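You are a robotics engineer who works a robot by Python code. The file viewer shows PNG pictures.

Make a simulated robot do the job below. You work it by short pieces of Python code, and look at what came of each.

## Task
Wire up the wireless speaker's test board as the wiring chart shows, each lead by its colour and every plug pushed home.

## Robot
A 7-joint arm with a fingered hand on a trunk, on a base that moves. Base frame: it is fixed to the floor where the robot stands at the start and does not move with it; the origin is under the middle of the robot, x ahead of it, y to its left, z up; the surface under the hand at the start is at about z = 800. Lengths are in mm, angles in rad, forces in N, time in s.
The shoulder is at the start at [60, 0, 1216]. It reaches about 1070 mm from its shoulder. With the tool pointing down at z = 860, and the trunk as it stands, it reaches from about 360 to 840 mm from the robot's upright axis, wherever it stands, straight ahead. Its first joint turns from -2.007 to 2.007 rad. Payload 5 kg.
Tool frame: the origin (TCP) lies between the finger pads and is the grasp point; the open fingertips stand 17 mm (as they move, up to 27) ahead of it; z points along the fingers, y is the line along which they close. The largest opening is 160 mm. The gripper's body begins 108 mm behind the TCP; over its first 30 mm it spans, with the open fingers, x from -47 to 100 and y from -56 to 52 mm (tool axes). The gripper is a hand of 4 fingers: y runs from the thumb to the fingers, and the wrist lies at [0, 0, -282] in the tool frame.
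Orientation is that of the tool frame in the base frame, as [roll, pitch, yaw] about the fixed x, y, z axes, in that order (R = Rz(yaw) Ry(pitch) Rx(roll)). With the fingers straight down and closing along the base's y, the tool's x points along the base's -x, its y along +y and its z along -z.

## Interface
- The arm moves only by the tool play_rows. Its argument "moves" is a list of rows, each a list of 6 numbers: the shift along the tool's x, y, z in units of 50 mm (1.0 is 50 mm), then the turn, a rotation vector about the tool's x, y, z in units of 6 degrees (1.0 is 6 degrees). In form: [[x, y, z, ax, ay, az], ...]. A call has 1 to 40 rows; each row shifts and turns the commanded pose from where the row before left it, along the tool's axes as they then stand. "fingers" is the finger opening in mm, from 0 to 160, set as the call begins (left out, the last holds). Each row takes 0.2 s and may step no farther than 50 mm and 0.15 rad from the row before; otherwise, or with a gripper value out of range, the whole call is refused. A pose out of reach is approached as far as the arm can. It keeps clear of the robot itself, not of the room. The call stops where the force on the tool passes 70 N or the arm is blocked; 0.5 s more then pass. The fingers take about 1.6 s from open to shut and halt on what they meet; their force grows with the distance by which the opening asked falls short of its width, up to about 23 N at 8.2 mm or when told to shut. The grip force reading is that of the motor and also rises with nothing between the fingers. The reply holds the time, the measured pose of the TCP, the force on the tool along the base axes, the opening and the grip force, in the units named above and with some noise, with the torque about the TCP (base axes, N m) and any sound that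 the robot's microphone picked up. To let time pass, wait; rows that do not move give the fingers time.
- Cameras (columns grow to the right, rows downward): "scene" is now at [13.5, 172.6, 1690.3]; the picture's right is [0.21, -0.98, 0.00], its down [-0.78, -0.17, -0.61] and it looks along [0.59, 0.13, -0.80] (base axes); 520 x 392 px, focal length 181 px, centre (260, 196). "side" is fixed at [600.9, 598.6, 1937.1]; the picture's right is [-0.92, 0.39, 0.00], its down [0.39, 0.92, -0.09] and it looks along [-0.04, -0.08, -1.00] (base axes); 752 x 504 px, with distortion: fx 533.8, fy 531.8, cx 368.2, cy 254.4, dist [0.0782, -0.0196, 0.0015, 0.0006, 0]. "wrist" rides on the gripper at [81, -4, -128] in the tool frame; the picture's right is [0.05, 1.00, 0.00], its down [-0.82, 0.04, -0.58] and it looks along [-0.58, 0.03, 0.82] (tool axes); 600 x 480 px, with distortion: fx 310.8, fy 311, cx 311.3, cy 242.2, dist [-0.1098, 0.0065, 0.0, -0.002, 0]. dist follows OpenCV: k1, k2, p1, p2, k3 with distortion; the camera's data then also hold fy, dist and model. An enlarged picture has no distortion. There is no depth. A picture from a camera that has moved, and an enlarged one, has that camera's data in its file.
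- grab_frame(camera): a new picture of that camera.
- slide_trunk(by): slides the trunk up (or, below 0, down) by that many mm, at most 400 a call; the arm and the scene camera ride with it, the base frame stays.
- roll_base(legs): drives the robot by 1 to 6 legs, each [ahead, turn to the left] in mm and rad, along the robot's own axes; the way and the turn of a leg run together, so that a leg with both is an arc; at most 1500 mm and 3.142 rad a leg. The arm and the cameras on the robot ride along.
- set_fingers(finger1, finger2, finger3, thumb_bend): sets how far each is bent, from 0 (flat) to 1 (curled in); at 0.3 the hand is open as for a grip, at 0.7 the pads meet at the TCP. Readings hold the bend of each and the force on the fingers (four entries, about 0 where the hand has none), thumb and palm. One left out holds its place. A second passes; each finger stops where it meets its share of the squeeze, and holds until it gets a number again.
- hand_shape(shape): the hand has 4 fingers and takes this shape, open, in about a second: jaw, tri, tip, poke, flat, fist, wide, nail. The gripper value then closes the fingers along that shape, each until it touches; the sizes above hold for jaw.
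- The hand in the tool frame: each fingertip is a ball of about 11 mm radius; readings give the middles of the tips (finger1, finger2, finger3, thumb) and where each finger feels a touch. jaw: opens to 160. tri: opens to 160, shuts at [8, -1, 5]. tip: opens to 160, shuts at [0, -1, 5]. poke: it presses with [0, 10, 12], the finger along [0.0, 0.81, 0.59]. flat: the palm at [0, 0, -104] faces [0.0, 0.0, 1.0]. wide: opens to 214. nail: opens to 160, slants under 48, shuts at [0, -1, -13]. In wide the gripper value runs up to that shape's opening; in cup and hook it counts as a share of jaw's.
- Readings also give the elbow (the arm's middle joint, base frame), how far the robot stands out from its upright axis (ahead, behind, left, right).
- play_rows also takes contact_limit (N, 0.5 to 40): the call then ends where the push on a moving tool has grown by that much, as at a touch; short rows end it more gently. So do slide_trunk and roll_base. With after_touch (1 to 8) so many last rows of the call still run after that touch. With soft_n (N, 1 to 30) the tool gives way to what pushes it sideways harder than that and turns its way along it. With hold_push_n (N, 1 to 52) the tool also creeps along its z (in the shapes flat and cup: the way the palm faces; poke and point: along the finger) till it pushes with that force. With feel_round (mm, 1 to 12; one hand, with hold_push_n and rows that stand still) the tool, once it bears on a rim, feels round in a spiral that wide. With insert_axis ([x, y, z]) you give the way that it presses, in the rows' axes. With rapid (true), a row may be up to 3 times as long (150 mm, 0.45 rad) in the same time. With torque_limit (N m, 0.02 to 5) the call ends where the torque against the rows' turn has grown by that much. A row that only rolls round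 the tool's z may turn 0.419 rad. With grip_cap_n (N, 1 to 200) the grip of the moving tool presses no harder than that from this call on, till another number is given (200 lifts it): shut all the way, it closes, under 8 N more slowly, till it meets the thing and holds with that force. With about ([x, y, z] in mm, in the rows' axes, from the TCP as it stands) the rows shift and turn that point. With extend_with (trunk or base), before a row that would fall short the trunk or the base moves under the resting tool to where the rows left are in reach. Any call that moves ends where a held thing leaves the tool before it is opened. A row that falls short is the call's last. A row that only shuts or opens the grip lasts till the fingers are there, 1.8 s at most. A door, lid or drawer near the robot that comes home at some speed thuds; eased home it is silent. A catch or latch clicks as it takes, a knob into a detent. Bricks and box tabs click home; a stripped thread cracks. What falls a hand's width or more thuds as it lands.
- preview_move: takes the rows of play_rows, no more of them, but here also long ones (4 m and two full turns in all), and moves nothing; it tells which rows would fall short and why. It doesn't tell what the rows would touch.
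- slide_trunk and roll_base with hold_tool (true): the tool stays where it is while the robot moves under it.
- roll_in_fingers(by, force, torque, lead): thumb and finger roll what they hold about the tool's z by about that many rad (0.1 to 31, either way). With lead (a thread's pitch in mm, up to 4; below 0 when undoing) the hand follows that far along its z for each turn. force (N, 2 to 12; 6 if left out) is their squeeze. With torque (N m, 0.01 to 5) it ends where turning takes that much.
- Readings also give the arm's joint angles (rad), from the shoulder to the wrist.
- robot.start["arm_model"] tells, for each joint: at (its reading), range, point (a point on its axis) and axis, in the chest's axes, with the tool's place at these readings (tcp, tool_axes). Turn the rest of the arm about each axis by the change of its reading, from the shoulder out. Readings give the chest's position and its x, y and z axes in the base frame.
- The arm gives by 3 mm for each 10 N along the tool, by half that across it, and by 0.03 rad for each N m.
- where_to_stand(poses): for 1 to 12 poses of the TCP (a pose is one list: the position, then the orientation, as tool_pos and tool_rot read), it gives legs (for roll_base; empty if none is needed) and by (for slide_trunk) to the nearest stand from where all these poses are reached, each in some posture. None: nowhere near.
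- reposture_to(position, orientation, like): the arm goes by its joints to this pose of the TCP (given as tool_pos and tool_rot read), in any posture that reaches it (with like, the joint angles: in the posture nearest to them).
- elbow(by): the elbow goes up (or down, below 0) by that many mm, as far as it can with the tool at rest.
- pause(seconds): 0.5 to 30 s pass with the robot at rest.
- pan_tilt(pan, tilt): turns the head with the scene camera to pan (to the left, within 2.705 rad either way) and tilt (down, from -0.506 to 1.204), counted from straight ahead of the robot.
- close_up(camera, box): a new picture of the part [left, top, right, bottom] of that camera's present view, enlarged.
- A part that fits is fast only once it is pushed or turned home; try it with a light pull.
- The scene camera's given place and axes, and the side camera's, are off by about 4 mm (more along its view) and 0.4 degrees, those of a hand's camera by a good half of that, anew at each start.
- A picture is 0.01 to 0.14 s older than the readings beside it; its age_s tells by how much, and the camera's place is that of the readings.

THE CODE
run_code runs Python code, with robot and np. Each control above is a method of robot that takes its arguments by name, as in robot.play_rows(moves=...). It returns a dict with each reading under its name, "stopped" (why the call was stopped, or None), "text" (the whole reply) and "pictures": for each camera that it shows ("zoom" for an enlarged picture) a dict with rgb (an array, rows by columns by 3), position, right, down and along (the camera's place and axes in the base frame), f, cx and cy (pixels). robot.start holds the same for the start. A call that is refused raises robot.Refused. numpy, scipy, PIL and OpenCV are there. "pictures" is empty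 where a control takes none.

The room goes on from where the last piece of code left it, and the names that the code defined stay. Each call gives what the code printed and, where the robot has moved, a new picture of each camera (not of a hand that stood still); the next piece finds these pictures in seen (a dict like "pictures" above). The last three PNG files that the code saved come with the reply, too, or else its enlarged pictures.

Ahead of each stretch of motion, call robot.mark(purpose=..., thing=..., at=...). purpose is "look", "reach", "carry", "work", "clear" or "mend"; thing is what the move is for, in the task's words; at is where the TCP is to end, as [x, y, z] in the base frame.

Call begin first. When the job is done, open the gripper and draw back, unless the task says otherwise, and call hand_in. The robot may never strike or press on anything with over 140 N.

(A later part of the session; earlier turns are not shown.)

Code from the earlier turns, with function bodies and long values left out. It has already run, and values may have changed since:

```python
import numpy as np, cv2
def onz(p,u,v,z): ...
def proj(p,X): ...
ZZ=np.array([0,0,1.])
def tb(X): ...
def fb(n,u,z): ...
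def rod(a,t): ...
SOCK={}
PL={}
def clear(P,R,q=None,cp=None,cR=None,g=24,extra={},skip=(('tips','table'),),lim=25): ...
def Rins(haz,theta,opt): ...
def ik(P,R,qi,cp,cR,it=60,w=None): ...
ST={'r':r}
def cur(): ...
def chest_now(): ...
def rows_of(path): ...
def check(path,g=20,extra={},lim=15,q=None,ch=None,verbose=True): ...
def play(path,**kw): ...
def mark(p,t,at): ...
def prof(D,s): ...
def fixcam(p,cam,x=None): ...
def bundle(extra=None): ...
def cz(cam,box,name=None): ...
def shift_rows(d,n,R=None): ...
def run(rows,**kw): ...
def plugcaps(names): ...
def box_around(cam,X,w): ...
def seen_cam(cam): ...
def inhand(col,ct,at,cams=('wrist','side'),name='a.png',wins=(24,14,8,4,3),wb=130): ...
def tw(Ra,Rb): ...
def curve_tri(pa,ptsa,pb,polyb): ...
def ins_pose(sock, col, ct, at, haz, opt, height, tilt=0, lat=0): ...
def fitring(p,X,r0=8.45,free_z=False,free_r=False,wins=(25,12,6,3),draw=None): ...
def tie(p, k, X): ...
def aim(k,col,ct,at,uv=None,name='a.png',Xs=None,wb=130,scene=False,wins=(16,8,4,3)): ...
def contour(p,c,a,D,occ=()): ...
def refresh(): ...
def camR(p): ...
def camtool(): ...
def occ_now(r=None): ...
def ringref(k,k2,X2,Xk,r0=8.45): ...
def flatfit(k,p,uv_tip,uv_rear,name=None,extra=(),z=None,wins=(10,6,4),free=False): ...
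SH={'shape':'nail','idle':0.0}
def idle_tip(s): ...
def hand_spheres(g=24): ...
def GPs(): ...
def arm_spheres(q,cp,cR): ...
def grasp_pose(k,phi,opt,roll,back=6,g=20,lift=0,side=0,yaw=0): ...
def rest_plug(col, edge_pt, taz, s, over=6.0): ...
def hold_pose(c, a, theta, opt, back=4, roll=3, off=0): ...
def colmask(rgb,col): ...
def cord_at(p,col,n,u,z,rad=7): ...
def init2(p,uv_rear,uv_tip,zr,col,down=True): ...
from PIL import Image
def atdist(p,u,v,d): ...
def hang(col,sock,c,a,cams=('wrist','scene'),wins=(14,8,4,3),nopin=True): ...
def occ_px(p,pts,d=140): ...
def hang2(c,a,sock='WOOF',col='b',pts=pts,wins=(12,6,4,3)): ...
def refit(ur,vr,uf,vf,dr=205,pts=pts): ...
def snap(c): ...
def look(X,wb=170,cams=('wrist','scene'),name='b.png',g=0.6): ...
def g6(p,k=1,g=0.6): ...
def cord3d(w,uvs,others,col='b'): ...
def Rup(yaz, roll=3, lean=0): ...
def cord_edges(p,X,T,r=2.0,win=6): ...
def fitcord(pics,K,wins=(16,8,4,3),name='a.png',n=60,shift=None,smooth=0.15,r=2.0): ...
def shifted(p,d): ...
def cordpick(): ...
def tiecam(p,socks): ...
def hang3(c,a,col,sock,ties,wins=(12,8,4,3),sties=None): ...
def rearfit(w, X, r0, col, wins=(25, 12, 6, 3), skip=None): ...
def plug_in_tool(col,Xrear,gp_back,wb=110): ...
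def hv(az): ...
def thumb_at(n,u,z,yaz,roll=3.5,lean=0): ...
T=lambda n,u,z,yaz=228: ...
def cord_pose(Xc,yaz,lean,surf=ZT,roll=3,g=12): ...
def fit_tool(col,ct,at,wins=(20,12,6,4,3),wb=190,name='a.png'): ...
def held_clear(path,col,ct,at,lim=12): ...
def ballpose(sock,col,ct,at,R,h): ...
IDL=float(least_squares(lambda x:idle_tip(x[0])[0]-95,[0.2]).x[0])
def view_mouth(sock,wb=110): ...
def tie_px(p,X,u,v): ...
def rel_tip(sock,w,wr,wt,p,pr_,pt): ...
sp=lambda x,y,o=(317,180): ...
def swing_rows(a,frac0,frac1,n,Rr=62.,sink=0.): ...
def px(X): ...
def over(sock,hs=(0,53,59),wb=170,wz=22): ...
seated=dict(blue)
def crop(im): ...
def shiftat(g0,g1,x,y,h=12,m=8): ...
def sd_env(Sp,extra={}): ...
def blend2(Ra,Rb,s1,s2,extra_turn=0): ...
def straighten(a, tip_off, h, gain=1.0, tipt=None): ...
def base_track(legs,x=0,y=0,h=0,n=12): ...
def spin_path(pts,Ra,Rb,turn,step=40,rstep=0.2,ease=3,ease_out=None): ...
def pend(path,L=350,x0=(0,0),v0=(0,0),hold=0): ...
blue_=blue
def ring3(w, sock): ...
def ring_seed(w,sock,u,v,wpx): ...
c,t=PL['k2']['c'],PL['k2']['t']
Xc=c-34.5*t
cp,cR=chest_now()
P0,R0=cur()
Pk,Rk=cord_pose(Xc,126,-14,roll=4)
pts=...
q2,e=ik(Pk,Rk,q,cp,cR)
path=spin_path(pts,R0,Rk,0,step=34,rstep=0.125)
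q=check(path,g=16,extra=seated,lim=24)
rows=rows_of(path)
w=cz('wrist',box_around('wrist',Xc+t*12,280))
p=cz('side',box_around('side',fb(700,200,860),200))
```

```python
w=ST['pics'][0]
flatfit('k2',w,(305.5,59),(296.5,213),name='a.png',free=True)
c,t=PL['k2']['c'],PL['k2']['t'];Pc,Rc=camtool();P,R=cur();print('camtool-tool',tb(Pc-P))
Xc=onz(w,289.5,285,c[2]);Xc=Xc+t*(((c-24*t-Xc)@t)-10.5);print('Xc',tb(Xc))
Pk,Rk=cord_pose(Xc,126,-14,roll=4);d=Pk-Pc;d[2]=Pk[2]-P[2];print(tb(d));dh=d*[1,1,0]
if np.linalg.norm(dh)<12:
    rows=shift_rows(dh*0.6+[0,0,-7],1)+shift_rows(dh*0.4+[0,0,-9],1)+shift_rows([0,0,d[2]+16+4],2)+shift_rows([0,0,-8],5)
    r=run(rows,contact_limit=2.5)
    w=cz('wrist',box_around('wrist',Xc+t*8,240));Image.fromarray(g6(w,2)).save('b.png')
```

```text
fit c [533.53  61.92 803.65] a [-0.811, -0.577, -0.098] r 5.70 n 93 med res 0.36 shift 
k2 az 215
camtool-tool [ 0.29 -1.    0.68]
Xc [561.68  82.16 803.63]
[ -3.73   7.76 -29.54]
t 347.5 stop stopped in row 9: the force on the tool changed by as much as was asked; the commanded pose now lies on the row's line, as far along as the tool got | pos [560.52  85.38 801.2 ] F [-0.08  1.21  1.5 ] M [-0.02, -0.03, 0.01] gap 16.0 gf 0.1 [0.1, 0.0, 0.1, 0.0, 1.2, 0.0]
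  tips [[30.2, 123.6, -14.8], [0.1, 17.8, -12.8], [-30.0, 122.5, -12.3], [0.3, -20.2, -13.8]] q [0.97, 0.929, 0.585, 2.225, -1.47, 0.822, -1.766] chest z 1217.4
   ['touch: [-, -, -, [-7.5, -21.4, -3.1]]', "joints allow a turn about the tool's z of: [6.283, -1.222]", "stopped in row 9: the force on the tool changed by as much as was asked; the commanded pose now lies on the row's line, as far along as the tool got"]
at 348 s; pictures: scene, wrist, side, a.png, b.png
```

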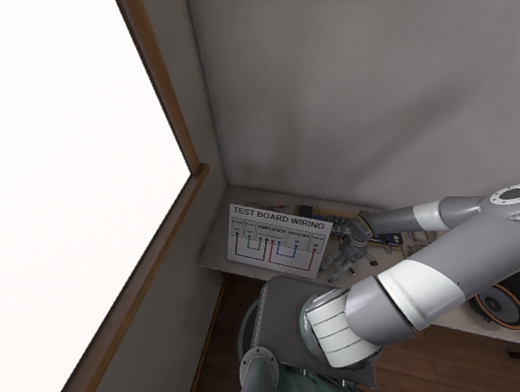

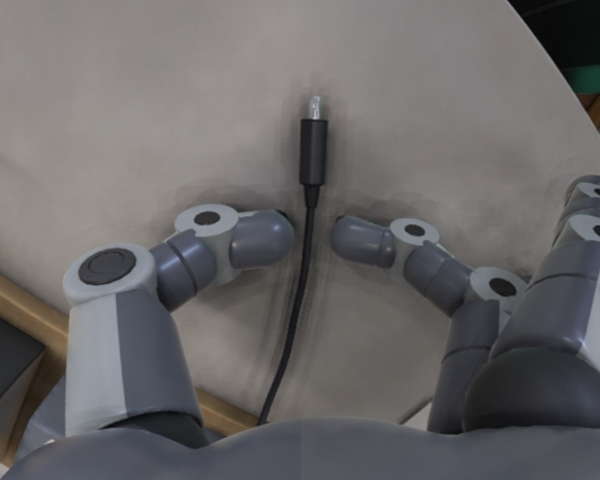

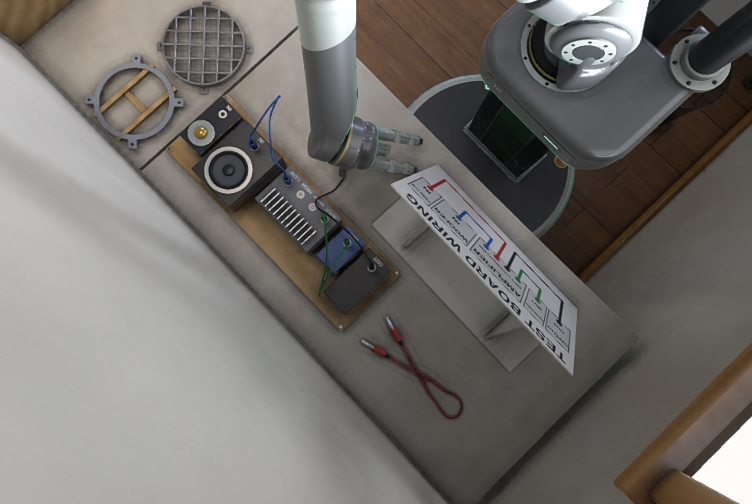

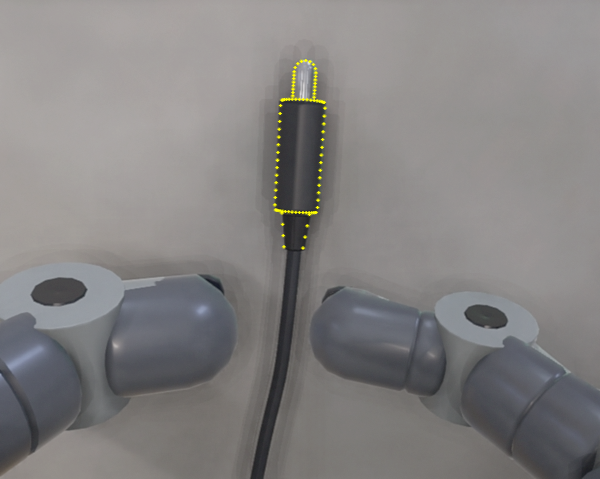

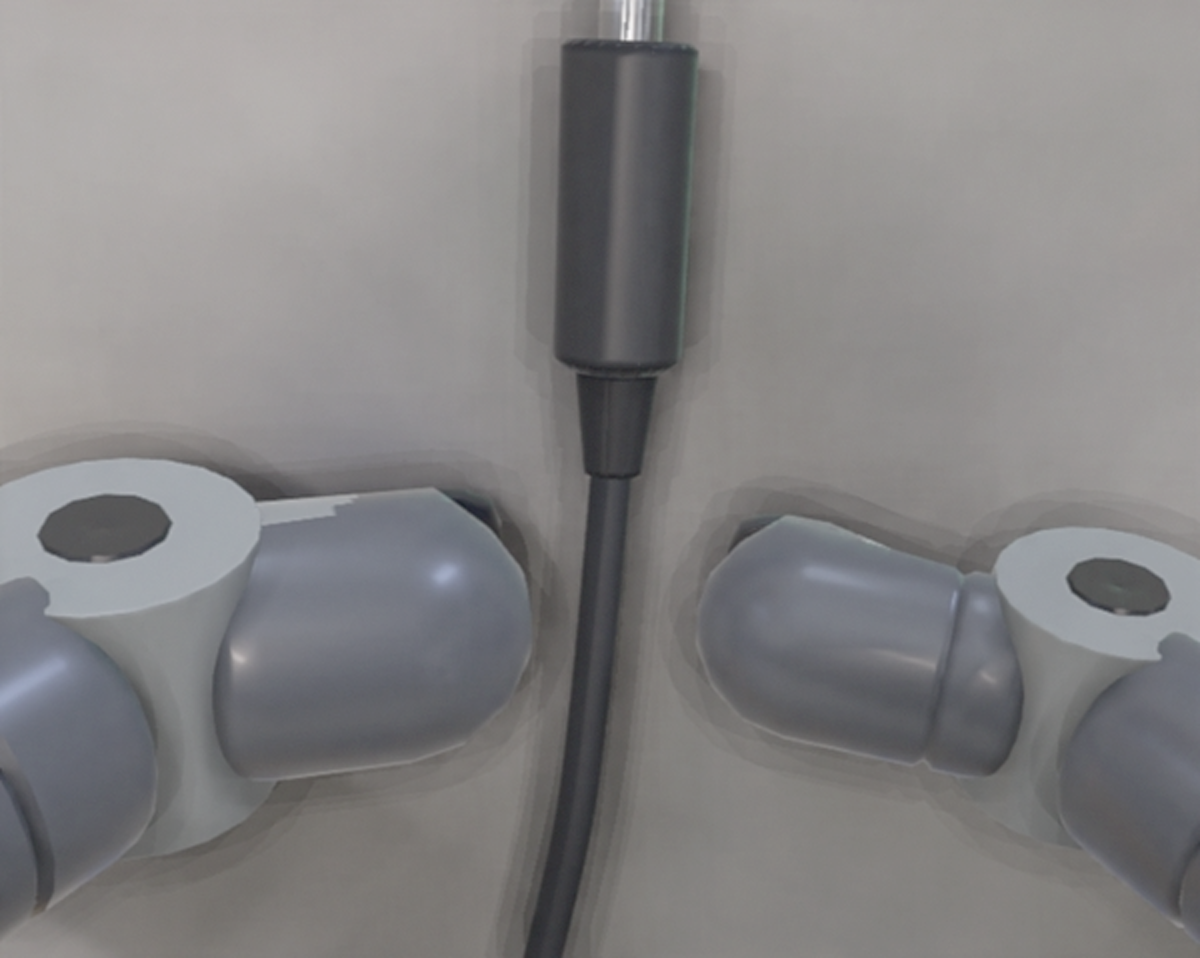

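```python
r=run([[0]*6],fingers=0,grip_cap_n=8,hold_push_n=2.5)
if not r['stopped']: r=run(shift_rows(fb(5,-2,26),3),grip_cap_n=15)
SH['idle']=IDL
ct,at=fit_tool('k',np.array([31,-1.,11.]),np.array([0.86,0.03,0.5]))
cp,cR=chest_now();P0,R0=cur();R1=Rins(196,74,'P');P1=SOCK['POWER']+fb(-1,-1.5,47.5+16)-R1@(ct-24*at)*[1,1,1];print(tb(P1))
del seated['k3'],seated['k2']
pts=[(0,0,P0),(0.15,0.15,fb(595,88,895)),(0.55,0.6,fb(660,105,965)),(0.92,0.95,fb(712,119,958)),(1,1,P1)]
path=spin_path(pts,R0,R1,0,step=25,rstep=0.10);q=check(path,g=0,extra=seated,lim=25)
blue=seated;held_clear(path,'k',ct,at,20);blue=blue_
print(clear(P1-ZZ*27,R1,ik(P1-ZZ*27,R1,q,cp,cR)[0],cp,cR,g=0,extra=seated,lim=30))
print(robot.preview_move(moves=rows_of(path))['text'])
```

```text
t 349.4 stop None | pos [558.98  85.   800.8 ] F [0.15 1.54 3.9 ] M [0.28, 0.25, 0.02] gap 0.0 gf 8.0 [0.0, 0.1, 3.1, 0.0, 1.0, 0.0]
  tips [[29.8, 109.9, -4.4], [0.6, 7.3, -11.5], [-30.1, 114.9, -5.4], [-1.0, -13.4, -13.2]] q [0.977, 0.93, 0.588, 2.224, -1.457, 0.824, -1.784] chest z 1217.5
   ['touch: [-, -, [-31.9, 114.0, 1.4], [-7.8, -14.0, -1.7]]', "joints allow a turn about the tool's z of: [6.283, -1.222]"]
t 350.5 stop None | pos [564.43  81.02 826.7 ] F [-0.56  1.07  0.1 ] M [0.02, 0.0, 0.0] gap 0.0 gf 6.6 [0.0, 0.1, 0.0, 0.0, 0.0, 0.1]
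  tips [[30.3, 94.6, 4.5], [0.6, 7.3, -11.5], [-30.1, 102.8, 1.4], [-1.0, -13.4, -13.2]] q [1.0, 0.869, 0.628, 2.238, -1.4, 0.848, -1.843] chest z 1217.4
   ["joints allow a turn about the tool's z of: [6.283, -1.047]"]
fit c [538.49  59.87 829.18] a [-0.665, -0.533, -0.523] r 5.71 n 80 med res 0.49 shift 
in tool c [33.34 -3.26  6.49] a [0.7, -0.074, 0.71] theta 44.6 sleeve end [ 16.54  -1.49 -10.56] lean from down 58.5
[737.26 128.43 931.29]
rows 22 q end [ 1.52  1.19  0.61  2.38 -0.93 -0.94 -1.83] 
 near: [(11.0, 0, ('f3', 'table')), (13.2, 22, ('f1', 'g1')), (13.6, 22, ('f1', 'RECp')), (23.3, 22, ('pinch', 'bl1'))]
 plug near: {'table': (16.0, 0), 'fins': (14.1, 22)}
[(0.8, 'f1', 'RECp'), (5.0, 'f1', 'g1'), (7.6, 'knuck', 'INp'), (7.9, 'knuck', 'g3'), (8.5, 'pinch', 'bl1'), (10.3, 'dist', 'g3'), (10.4, 'dist', 'INp'), (11.2, 'pinch', 'g3'), (11.3, 'pinch', 'INp'), (16.4, 'tips', 'INp'), (16.5, 'pinch', 'LOWp'), (17.2, 'tips', 'g3'), (18.4, 'f1', 'rec'), (20.3, 'f3', 'g1'), (21.1, 'f1', 'amp'), (21.9, 'knuck', 'LOWp'), (23.8, 'f3', 'k1'), (23.9, 'pinch', 'bl2'), (24.1, 'f3', 'g2'), (24.7, 'knuck', 'bl1'), (25.0, 'dist', 'LOWp'), (27.6, 'dist', 'bl1')]
every row is in reach
fingertips at the last pose, as now bent (base frame): [[584.0, 454.0, 901.0], [631.0, 381.0, 934.0], [590.0, 469.0, 959.0], [642.0, 363.0, 934.0]]
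at 351 s; pictures: scene, wrist, side, a.png
```

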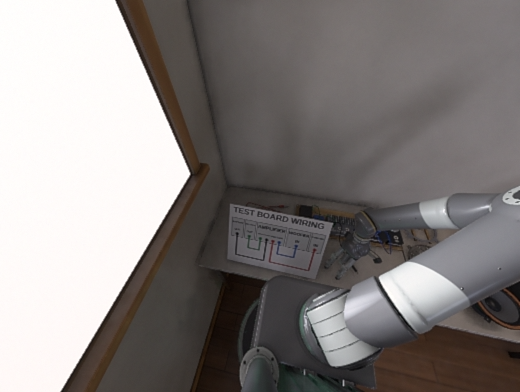

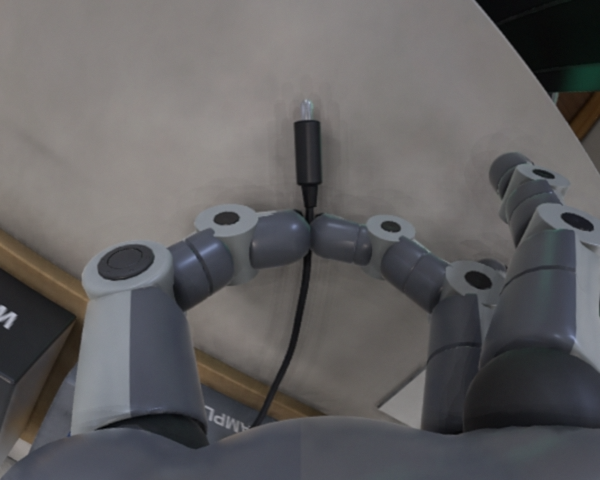

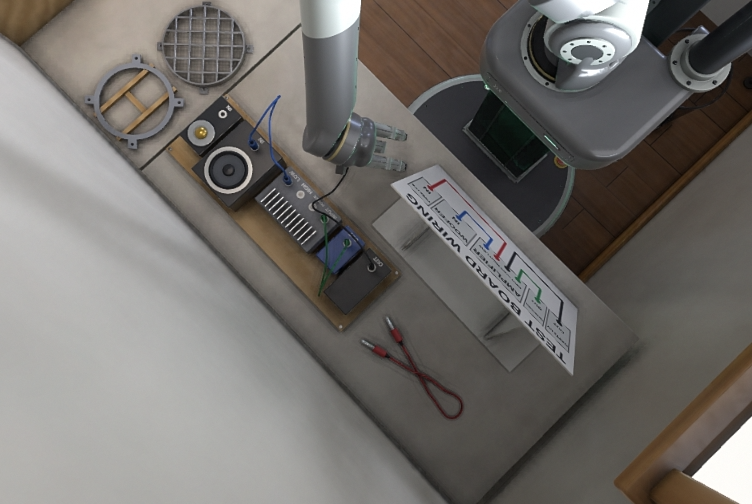

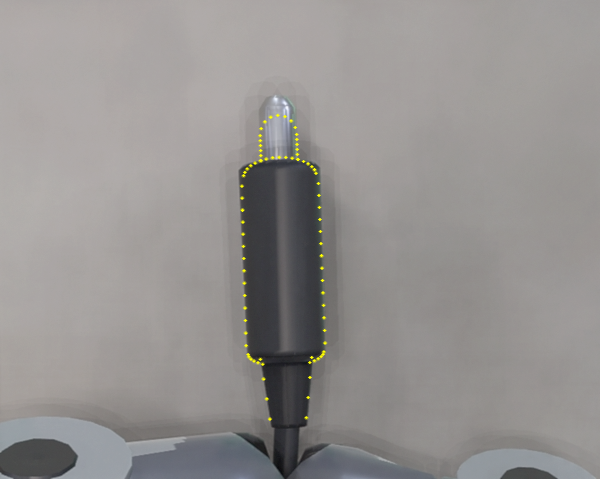

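```python
ct,at=fit_tool('k',np.array([32.5,-3.2,8.]),np.array([0.88,-0.07,0.47]),wins=(8,5,3,3))
R1=Rins(200,74,'P');P1=SOCK['POWER']+fb(-1,-1.5,47.5+16)-R1@np.array([11,-1.5,-1.5]);print(tb(P1))
pts=[(0,0,P0),(0.15,0.15,fb(595,88,895)),(0.55,0.6,fb(655,105,965)),(0.92,0.95,fb(706,119,958)),(1,1,P1)]
path=spin_path(pts,R0,R1,0,step=25,rstep=0.10);q=check(path,g=0,extra=seated,lim=25)
blue=seated;held_clear(path,'k',ct,at,20);blue=blue_
print(clear(P1-ZZ*27,R1,ik(P1-ZZ*27,R1,q,cp,cR)[0],cp,cR,g=0,extra=seated,lim=20))
```

```text
fit c [538.84  60.03 830.62] a [-0.741, -0.629, -0.236] r 5.71 n 76 med res 0.24 shift 
in tool c [33.32 -3.24  5.01] a [0.884, -0.087, 0.459] theta 62.6 sleeve end [12.09 -1.15 -6.01] lean from down 76.3
[727.22 125.88 928.46]
rows 22 q end [ 1.76  1.35  0.78  2.34 -1.24 -0.58 -1.9 ] 
 near: [(11.0, 0, ('f3', 'table')), (18.3, 22, ('pinch', 'bl1')), (19.9, 22, ('pinch', 'bl2')), (24.1, 22, ('f1', 'RECp'))]
 plug near: {'amp': (17.0, 22)}
[(6.1, 'pinch', 'bl1'), (14.9, 'pinch', 'LOWp'), (16.2, 'dist', 'INp'), (16.2, 'knuck', 'INp'), (16.5, 'f1', 'rec'), (17.2, 'dist', 'g3'), (17.5, 'knuck', 'LOWp'), (17.7, 'f1', 'RECp'), (18.0, 'knuck', 'g3'), (18.1, 'pinch', 'INp'), (19.1, 'pinch', 'g3'), (19.2, 'tips', 'INp'), (19.8, 'f1', 'amp')]
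at 351 s; pictures: a.png
```

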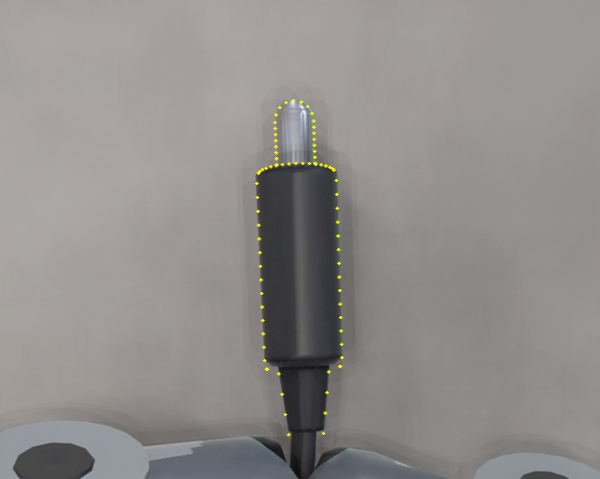

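```python
def Rfor(haz,an):
    an=np.array(an,float);an/=np.linalg.norm(an);R=Rins(haz,np.degrees(np.arccos(an[2])),'P');v=R@an;ax=np.cross(v,-ZZ)
    return rod(ax/np.linalg.norm(ax),np.arcsin(np.linalg.norm(ax)))@R
R1=Rfor(197,[0.955,-0.075,0.285]);P1=SOCK['POWER']+fb(-1,-1.5,47.5+14)-R1@np.array([11,-1.2,-2.5]);print(tb(P1))
pts=[(0,0,P0),(0.15,0.15,fb(595,88,895)),(0.55,0.6,fb(655,105,965)),(0.92,0.95,fb(706,119,956)),(1,1,P1)]
path=spin_path(pts,R0,R1,0,step=25,rstep=0.10);q=check(path,g=0,extra=seated,lim=25)
print(clear(P1-ZZ*25,R1,ik(P1-ZZ*25,R1,q,cp,cR)[0],cp,cR,g=0,extra=seated,lim=15))
t_=robot.preview_move(moves=rows_of(path))['text'];print(t_)
if t_.startswith('every'):
    mark('carry','black plug to amplifier POWER',P1)
    r=play(path,grip_cap_n=14)
    ct,at=fit_tool('k',np.array([34,-3.2,4.]),np.array([0.955,-0.075,0.285]),wins=(10,6,4,3))
    Pc,Rc=camtool();a=Rc@at;tip=Pc+Rc@ct+23.5*a;print('a',tb(a),'tip-sock',tb(tip-SOCK['POWER']))
    over('POWER',(0,24,52,62,72),wb=190,wz=24)
    p=cz('side',box_around('side',fb(740,180,880),200));Image.fromarray(g6(p,2)).save('s.png')
```

```text
[728.7  125.   926.19]
rows 22 q end [ 1.66  1.27  0.71  2.36 -1.11 -0.72 -1.81] 
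 near: [(11.0, 0, ('f3', 'table')), (15.3, 22, ('pinch', 'bl1')), (18.2, 22, ('pinch', 'bl2')), (22.5, 22, ('f1', 'RECp')), (23.1, 22, ('f1', 'g1'))]
[(6.0, 'pinch', 'bl1'), (11.9, 'f1', 'RECp'), (12.7, 'pinch', 'LOWp'), (14.8, 'knuck', 'INp')]
every row is in reach
fingertips at the last pose, as now bent (base frame): [[575.0, 448.0, 903.0], [624.0, 375.0, 929.0], [583.0, 461.0, 962.0], [635.0, 357.0, 928.0]]
t 355.4 stop None | pos [727.38 126.27 924.4 ] F [ 0.08 -0.35 -1.5 ] M [-0.03, -0.01, 0.0] gap 0.0 gf 5.8 [0.0, 0.0, 0.0, 0.0, 0.0, 0.1]
  tips [[30.3, 94.6, 4.5], [0.6, 7.3, -11.5], [-30.3, 93.6, 5.1], [0.3, -12.1, -14.2]] q [1.658, 1.271, 0.702, 2.358, -1.103, -0.73, -1.81] chest z 1218.7
   ["joints allow a turn about the tool's z of: [5.236, -3.142]"]
  err [-1.31  1.26 -1.79] [0.08 0.15 0.04]
fit c [720.29 124.68 890.91] a [0.048, 0.034, -0.998] r 5.70 n 37 med res 0.87 shift 
in tool c [34.07 -1.36  2.86] a [0.939, -0.058, 0.339] theta 70.2 sleeve end [11.54  0.02 -5.27] lean from down 3.3
a [ 0.05  0.03 -1.  ] tip-sock [-3.09  1.12 12.82]
0 [512.69 534.95]
24 [442.86 419.26]
52 [357.34 277.6 ]
62 [325.69 225.15]
72 [293.41 171.69]
at 356 s; pictures: scene, wrist, side, a.png, b.png, s.png
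```

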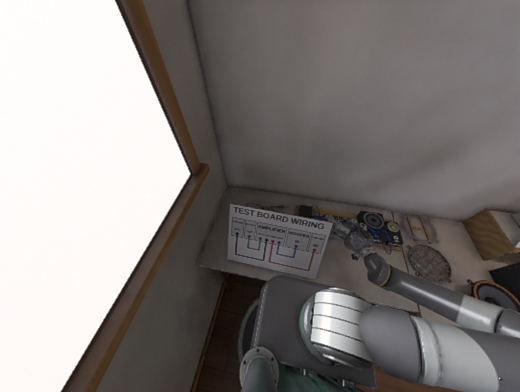

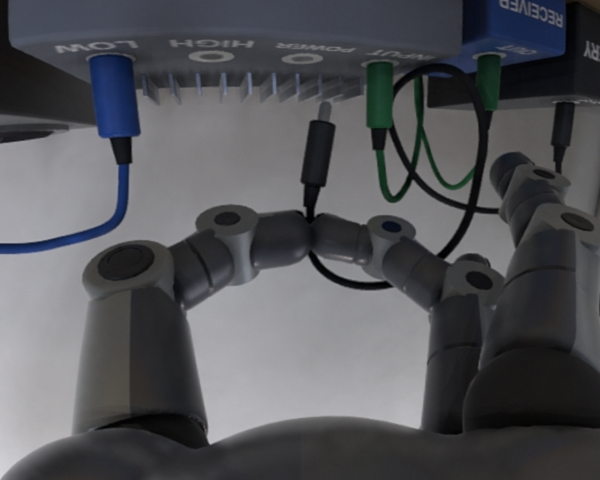

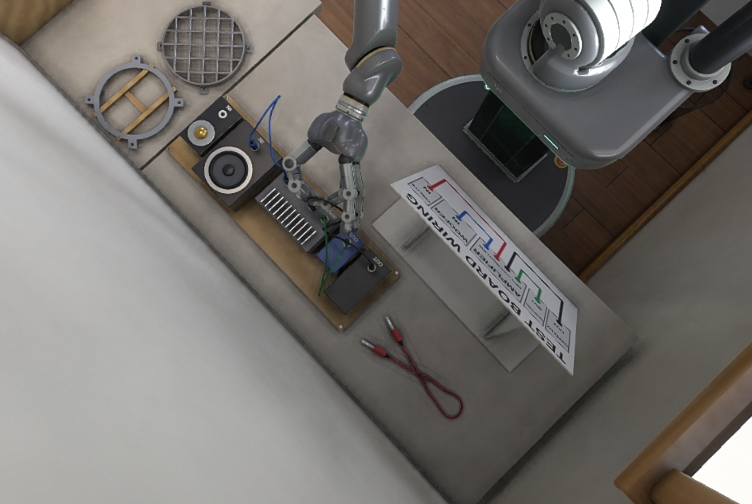

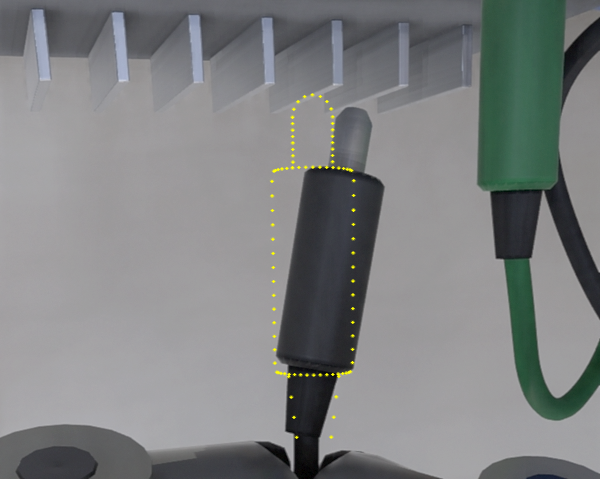

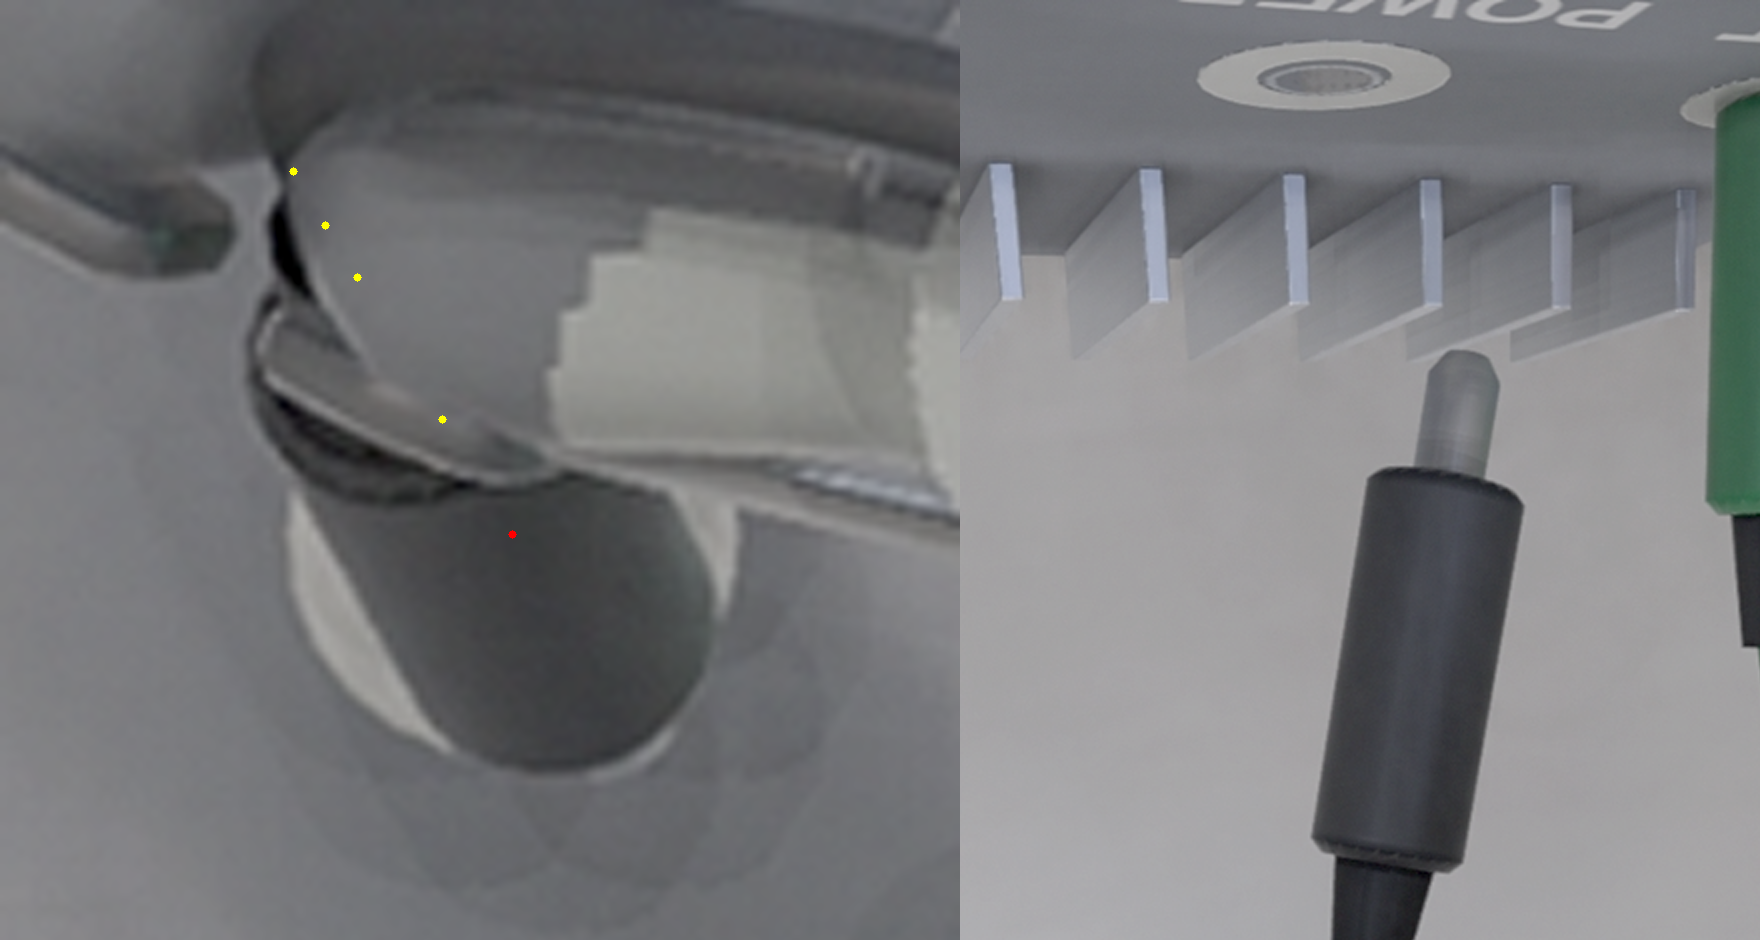

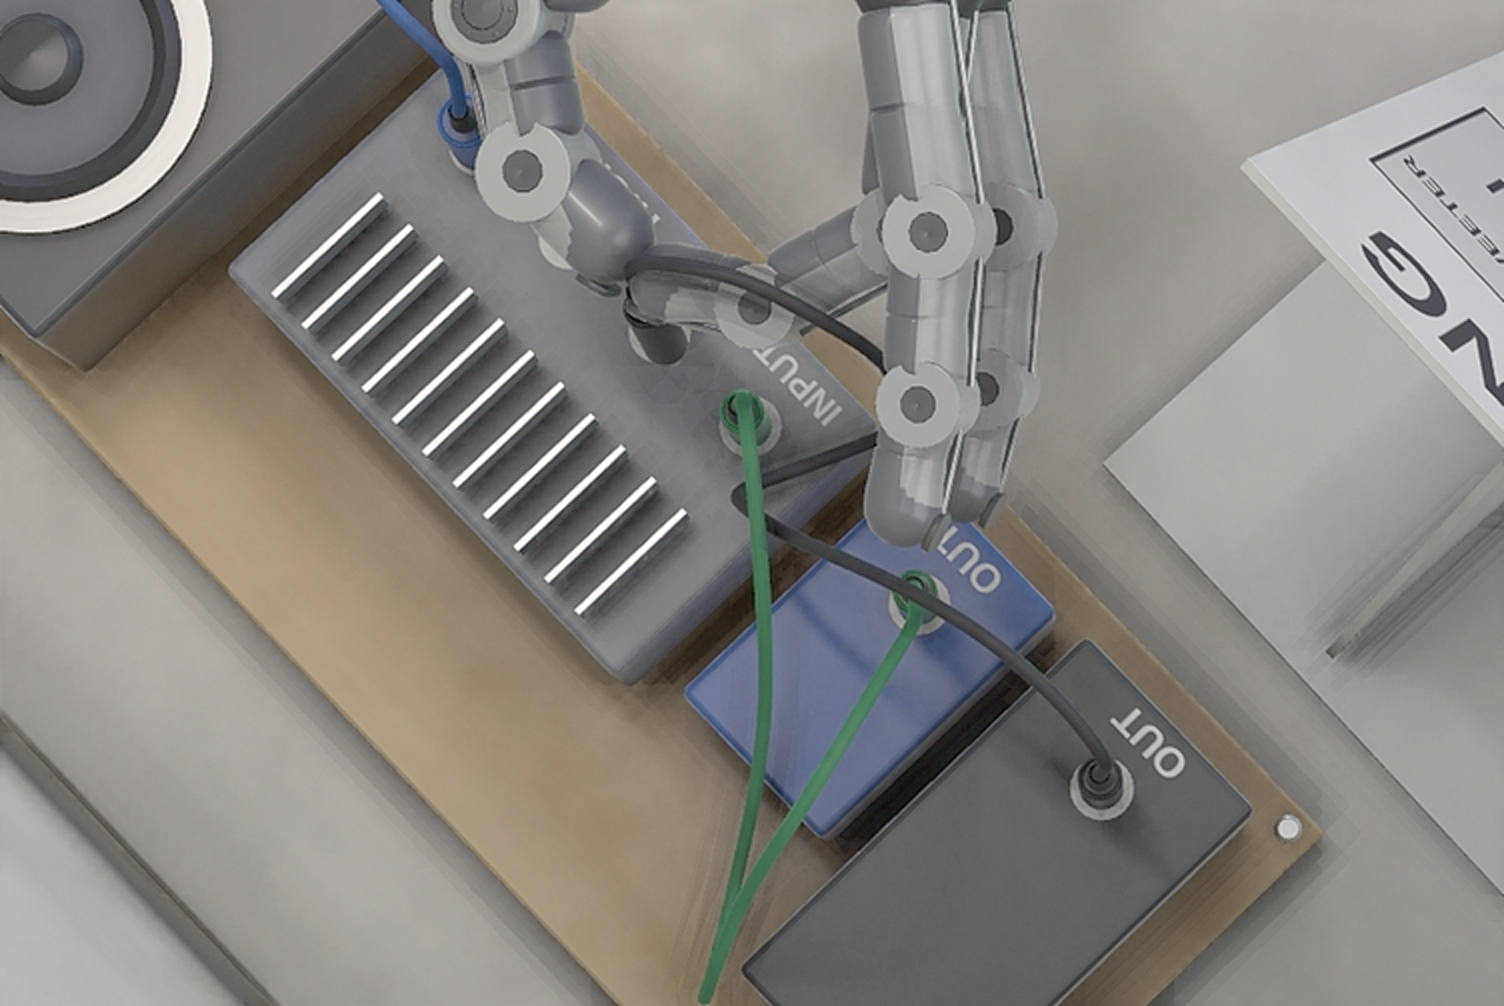

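```python
Pc,Rc=camtool();w=cz('wrist',box_around('wrist',SOCK['POWER']+[0,0,32],190));p=cz('side',box_around('side',SOCK['POWER']+[0,0,20],110))
ct=np.array([32.5,1.5,9.]);at=np.array([0.88,0.13,0.45]);at/=np.linalg.norm(at)
ct,at=fit_tool('k',ct,at,wins=(12,8,4,3))
Pc,Rc=camtool();a=Rc@at;tip=Pc+Rc@ct+23.5*a;print('a',tb(a),'tip-sock',tb(tip-SOCK['POWER']))
w=cz('wrist',box_around('wrist',SOCK['POWER']+[0,0,10],130));Image.fromarray(g6(w,2)).save('b.png');ST['pics']=[w,p]
def side_off(sock,px,py,h):
    p=ST['pics'][1];uv0=proj(p,SOCK[sock]+[0,0,10]).astype(int);uv=(np.array([px,py])+0.5)/8-0.5+uv0-60;return tb(onz(p,*uv,SOCK[sock][2]+h)-SOCK[sock])
print('front',side_off('POWER',552,612,25),'rear',side_off('POWER',405,345,52))
```

```text
fit c [722.39 127.77 891.24] a [0.12, 0.234, -0.965] r 5.72 n 80 med res 0.43 shift 
in tool c [33.27  0.9   5.6 ] a [0.883, 0.115, 0.456] theta 62.7 sleeve end [12.09 -1.85 -5.35] lean from down 15.3
a [ 0.12  0.23 -0.96] tip-sock [ 0.68  8.82 13.77]
front [ 2.05  8.21 25.  ] rear [ 0.43  2.95 52.  ]
at 356 s; pictures: a.png, b.png
```

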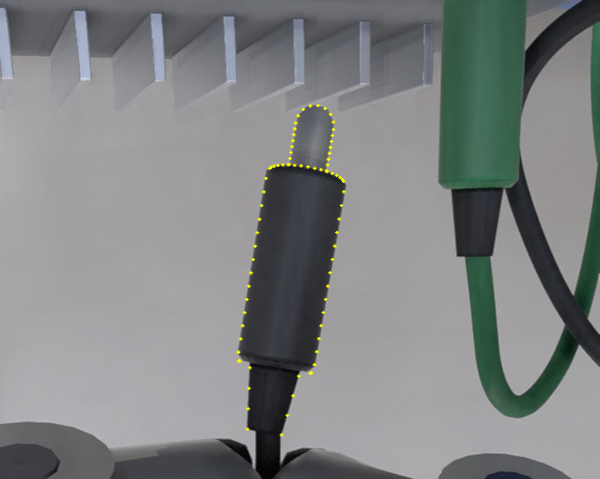

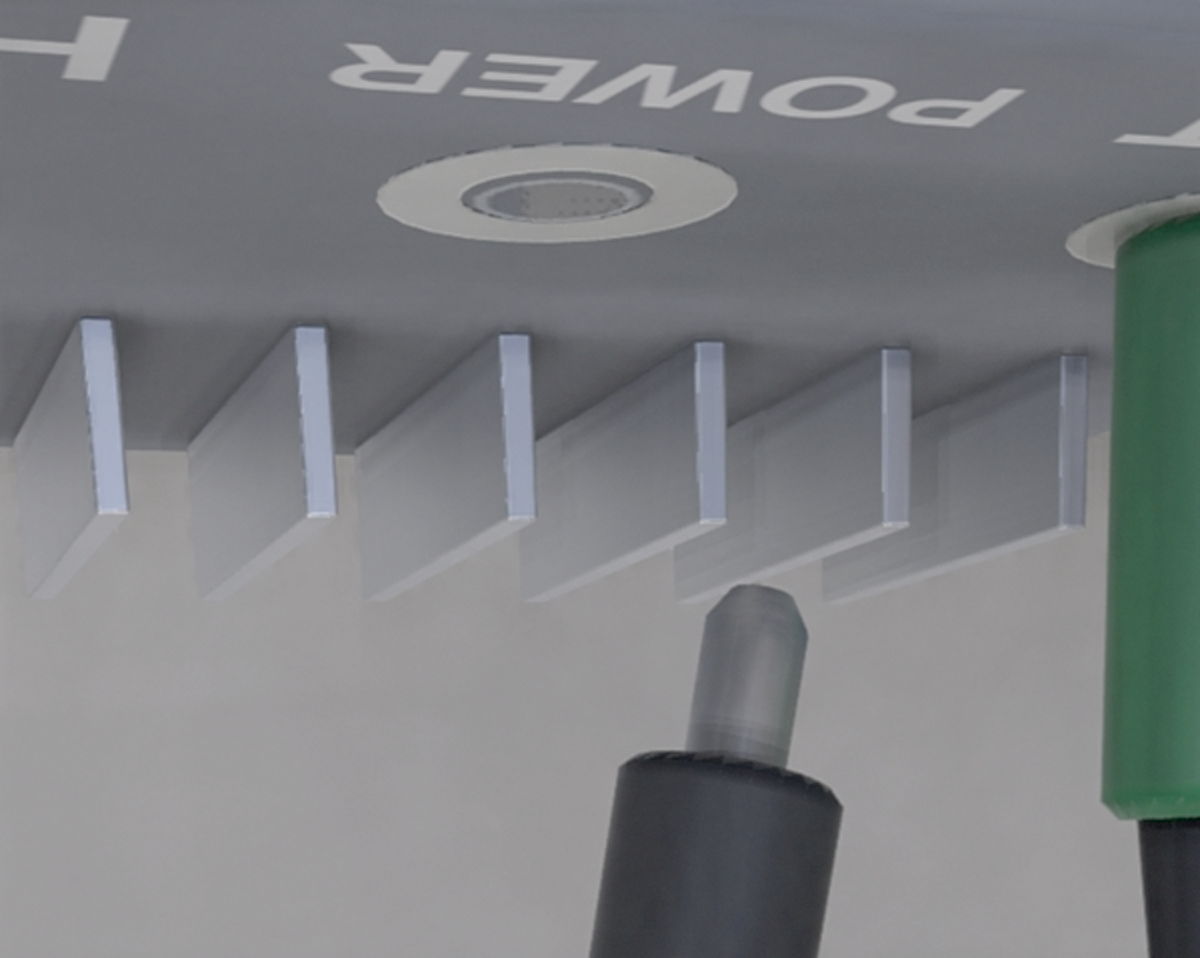

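```python
X=ring_seed(w,'POWER',278.5,96.3,180.3);print('tip-ring',tb(tip-X))
a=fb(0.085,0.215,-0.973)
for gain in(0.7,1.0):
    path=straighten(a,fb(2.6,10.0,15.3),3.5,gain,ct+23.5*at);Pe,Re=path[-1];q=check(path,g=0,extra=seated,lim=1,verbose=False)
    Ps=Pe-ZZ*14+fb(0.085,0.215,0)*58*(1-gain*0.83);print(gain,clear(Ps,Re,ik(Ps,Re,q,cp,cR)[0],cp,cR,g=0,extra=seated,lim=14))
path=straighten(a,fb(2.6,10.0,15.3),3.5,0.75,ct+23.5*at)
r=play(path)
ct,at=fit_tool('k',ct,at,wins=(12,6,4,3),wb=170)
Pc,Rc=camtool();a=Rc@at;tip=Pc+Rc@ct+23.5*a;print('a',tb(a),'tip-sock',tb(tip-SOCK['POWER']))
over('POWER',(0,14,42,52,61),wb=120,wz=10)
```

```text
ring [-2.61 -2.54 -2.38] 72 0.46
tip-ring [ 3.29 11.36 16.14]
0.7 [(8.9, 'f1', 'rec'), (9.4, 'dist', 'INp'), (10.1, 'dist', 'g3'), (10.4, 'knuck', 'INp'), (11.8, 'pinch', 'INp'), (11.9, 'f1', 'RECp'), (12.4, 'knuck', 'g3'), (12.6, 'pinch', 'g3'), (13.1, 'tips', 'INp'), (13.7, 'pinch', 'bl1')]
1.0 [(4.0, 'f1', 'rec'), (8.2, 'dist', 'INp'), (8.9, 'dist', 'g3'), (9.7, 'knuck', 'INp'), (10.6, 'pinch', 'INp'), (11.5, 'pinch', 'g3'), (11.6, 'knuck', 'g3'), (11.8, 'f3', 'g1'), (12.2, 'tips', 'INp'), (13.2, 'f1', 'RECp'), (13.3, 'tips', 'g3')]
t 357.8 stop None | pos [730.13 126.19 914.1 ] F [0.19 0.78 0.  ] M [-0.01, 0.03, -0.01] gap 0.0 gf 5.8 [0.0, 0.0, 0.1, 0.0, 0.1, 0.1]
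  tips [[30.3, 94.6, 4.5], [0.6, 7.3, -11.5], [-30.3, 93.6, 5.1], [0.3, -12.1, -14.2]] q [1.571, 1.189, 0.681, 2.396, -0.859, -0.75, -2.059] chest z 1219.0
   ["joints allow a turn about the tool's z of: [6.283, -3.316]"]
  err [1.73 0.78 1.27] [-0.16 -0.23  0.35]
fit c [718.92 121.18 881.42] a [0.045, 0.078, -0.996] r 5.70 n 67 med res 0.21 shift 
in tool c [33.95  1.08  2.67] a [0.886, 0.123, 0.446] theta 63.3 sleeve end [12.67 -1.88 -8.04] lean from down 5.2
a [ 0.05  0.08 -1.  ] tip-sock [-4.55 -1.44  3.22]
0 [512.69 534.95]
14 [472.33 468.08]
42 [388.4  329.05]
52 [357.34 277.6 ]
61 [328.88 230.44]
at 358 s; pictures: scene, wrist, side, a.png, b.png
```

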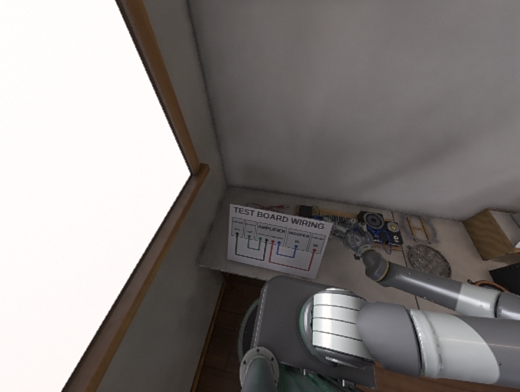

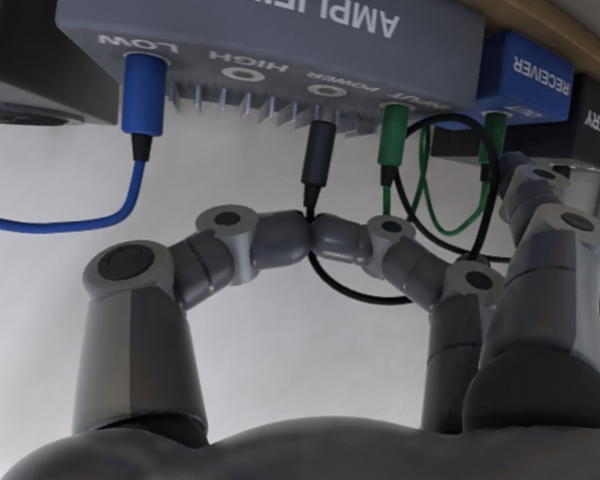

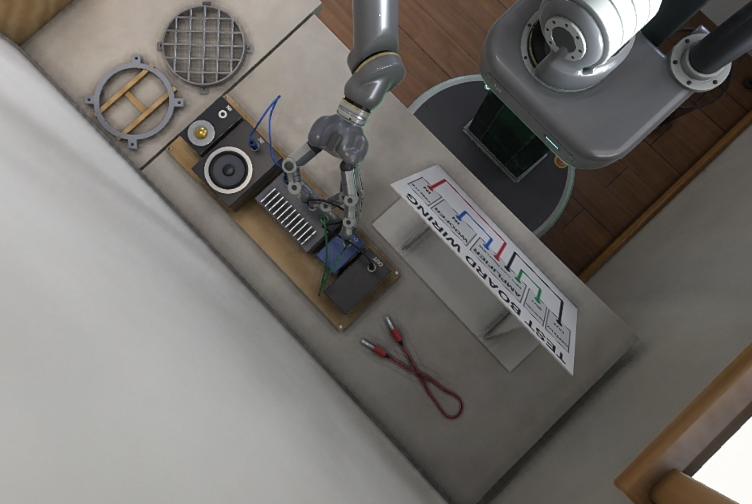

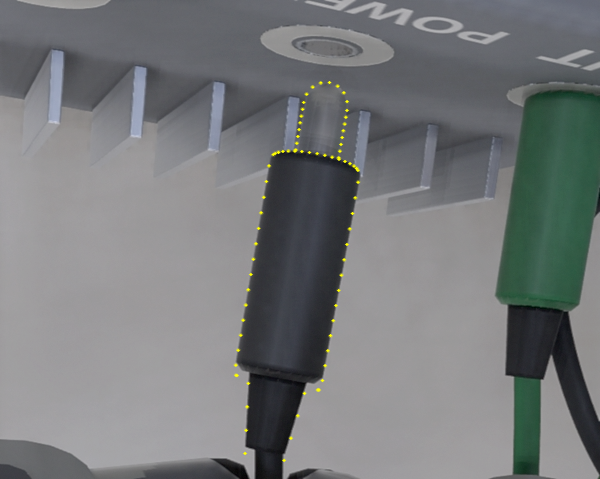

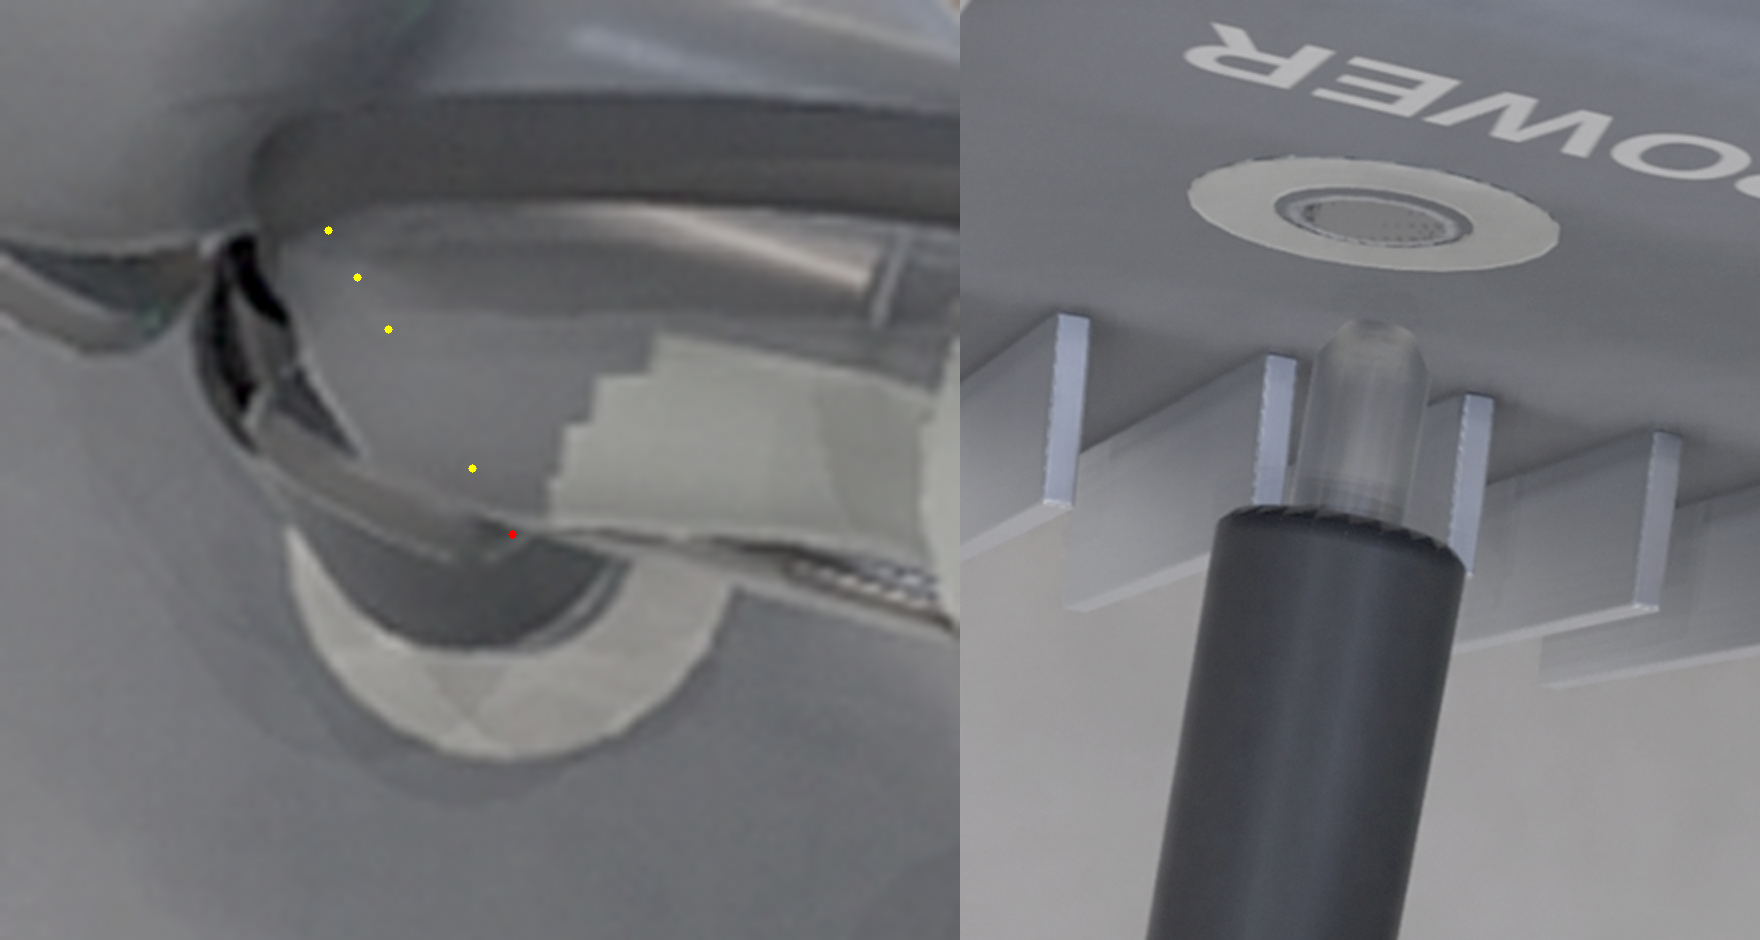

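```python
mark('work','black plug into amplifier POWER',SOCK['POWER']+[0,0,46])
r=run(shift_rows(fb(-0.2,-0.7,-1.6),1)+shift_rows([0,0,-6.6],4),contact_limit=2.5)
over('POWER',(0,8,36,46,55),wb=120,wz=10)
```

```text
t 359.5 stop stopped in row 5: the force on the tool changed by as much as was asked; the commanded pose now lies on the row's line, as far along as the tool got | pos [728.92 124.94 907.6 ] F [0.61 0.2  1.3 ] M [0.0, 0.01, -0.02] gap 0.0 gf 8.9 [0.0, 0.0, 0.0, 0.0, 0.1, 0.1]
  tips [[30.3, 94.6, 4.5], [0.6, 7.3, -11.5], [-30.3, 93.6, 5.1], [-0.3, -12.0, -13.9]] q [1.564, 1.203, 0.668, 2.386, -0.864, -0.756, -2.061] chest z 1219.0
   ["joints allow a turn about the tool's z of: [6.283, -3.316]", "stopped in row 5: the force on the tool changed by as much as was asked; the commanded pose now lies on the row's line, as far along as the tool got"]
0 [512.69 534.95]
8 [489.75 496.95]
36 [406.76 359.46]
46 [376.05 308.59]
55 [347.91 261.97]
at 359 s; pictures: scene, wrist, side, b.png
```

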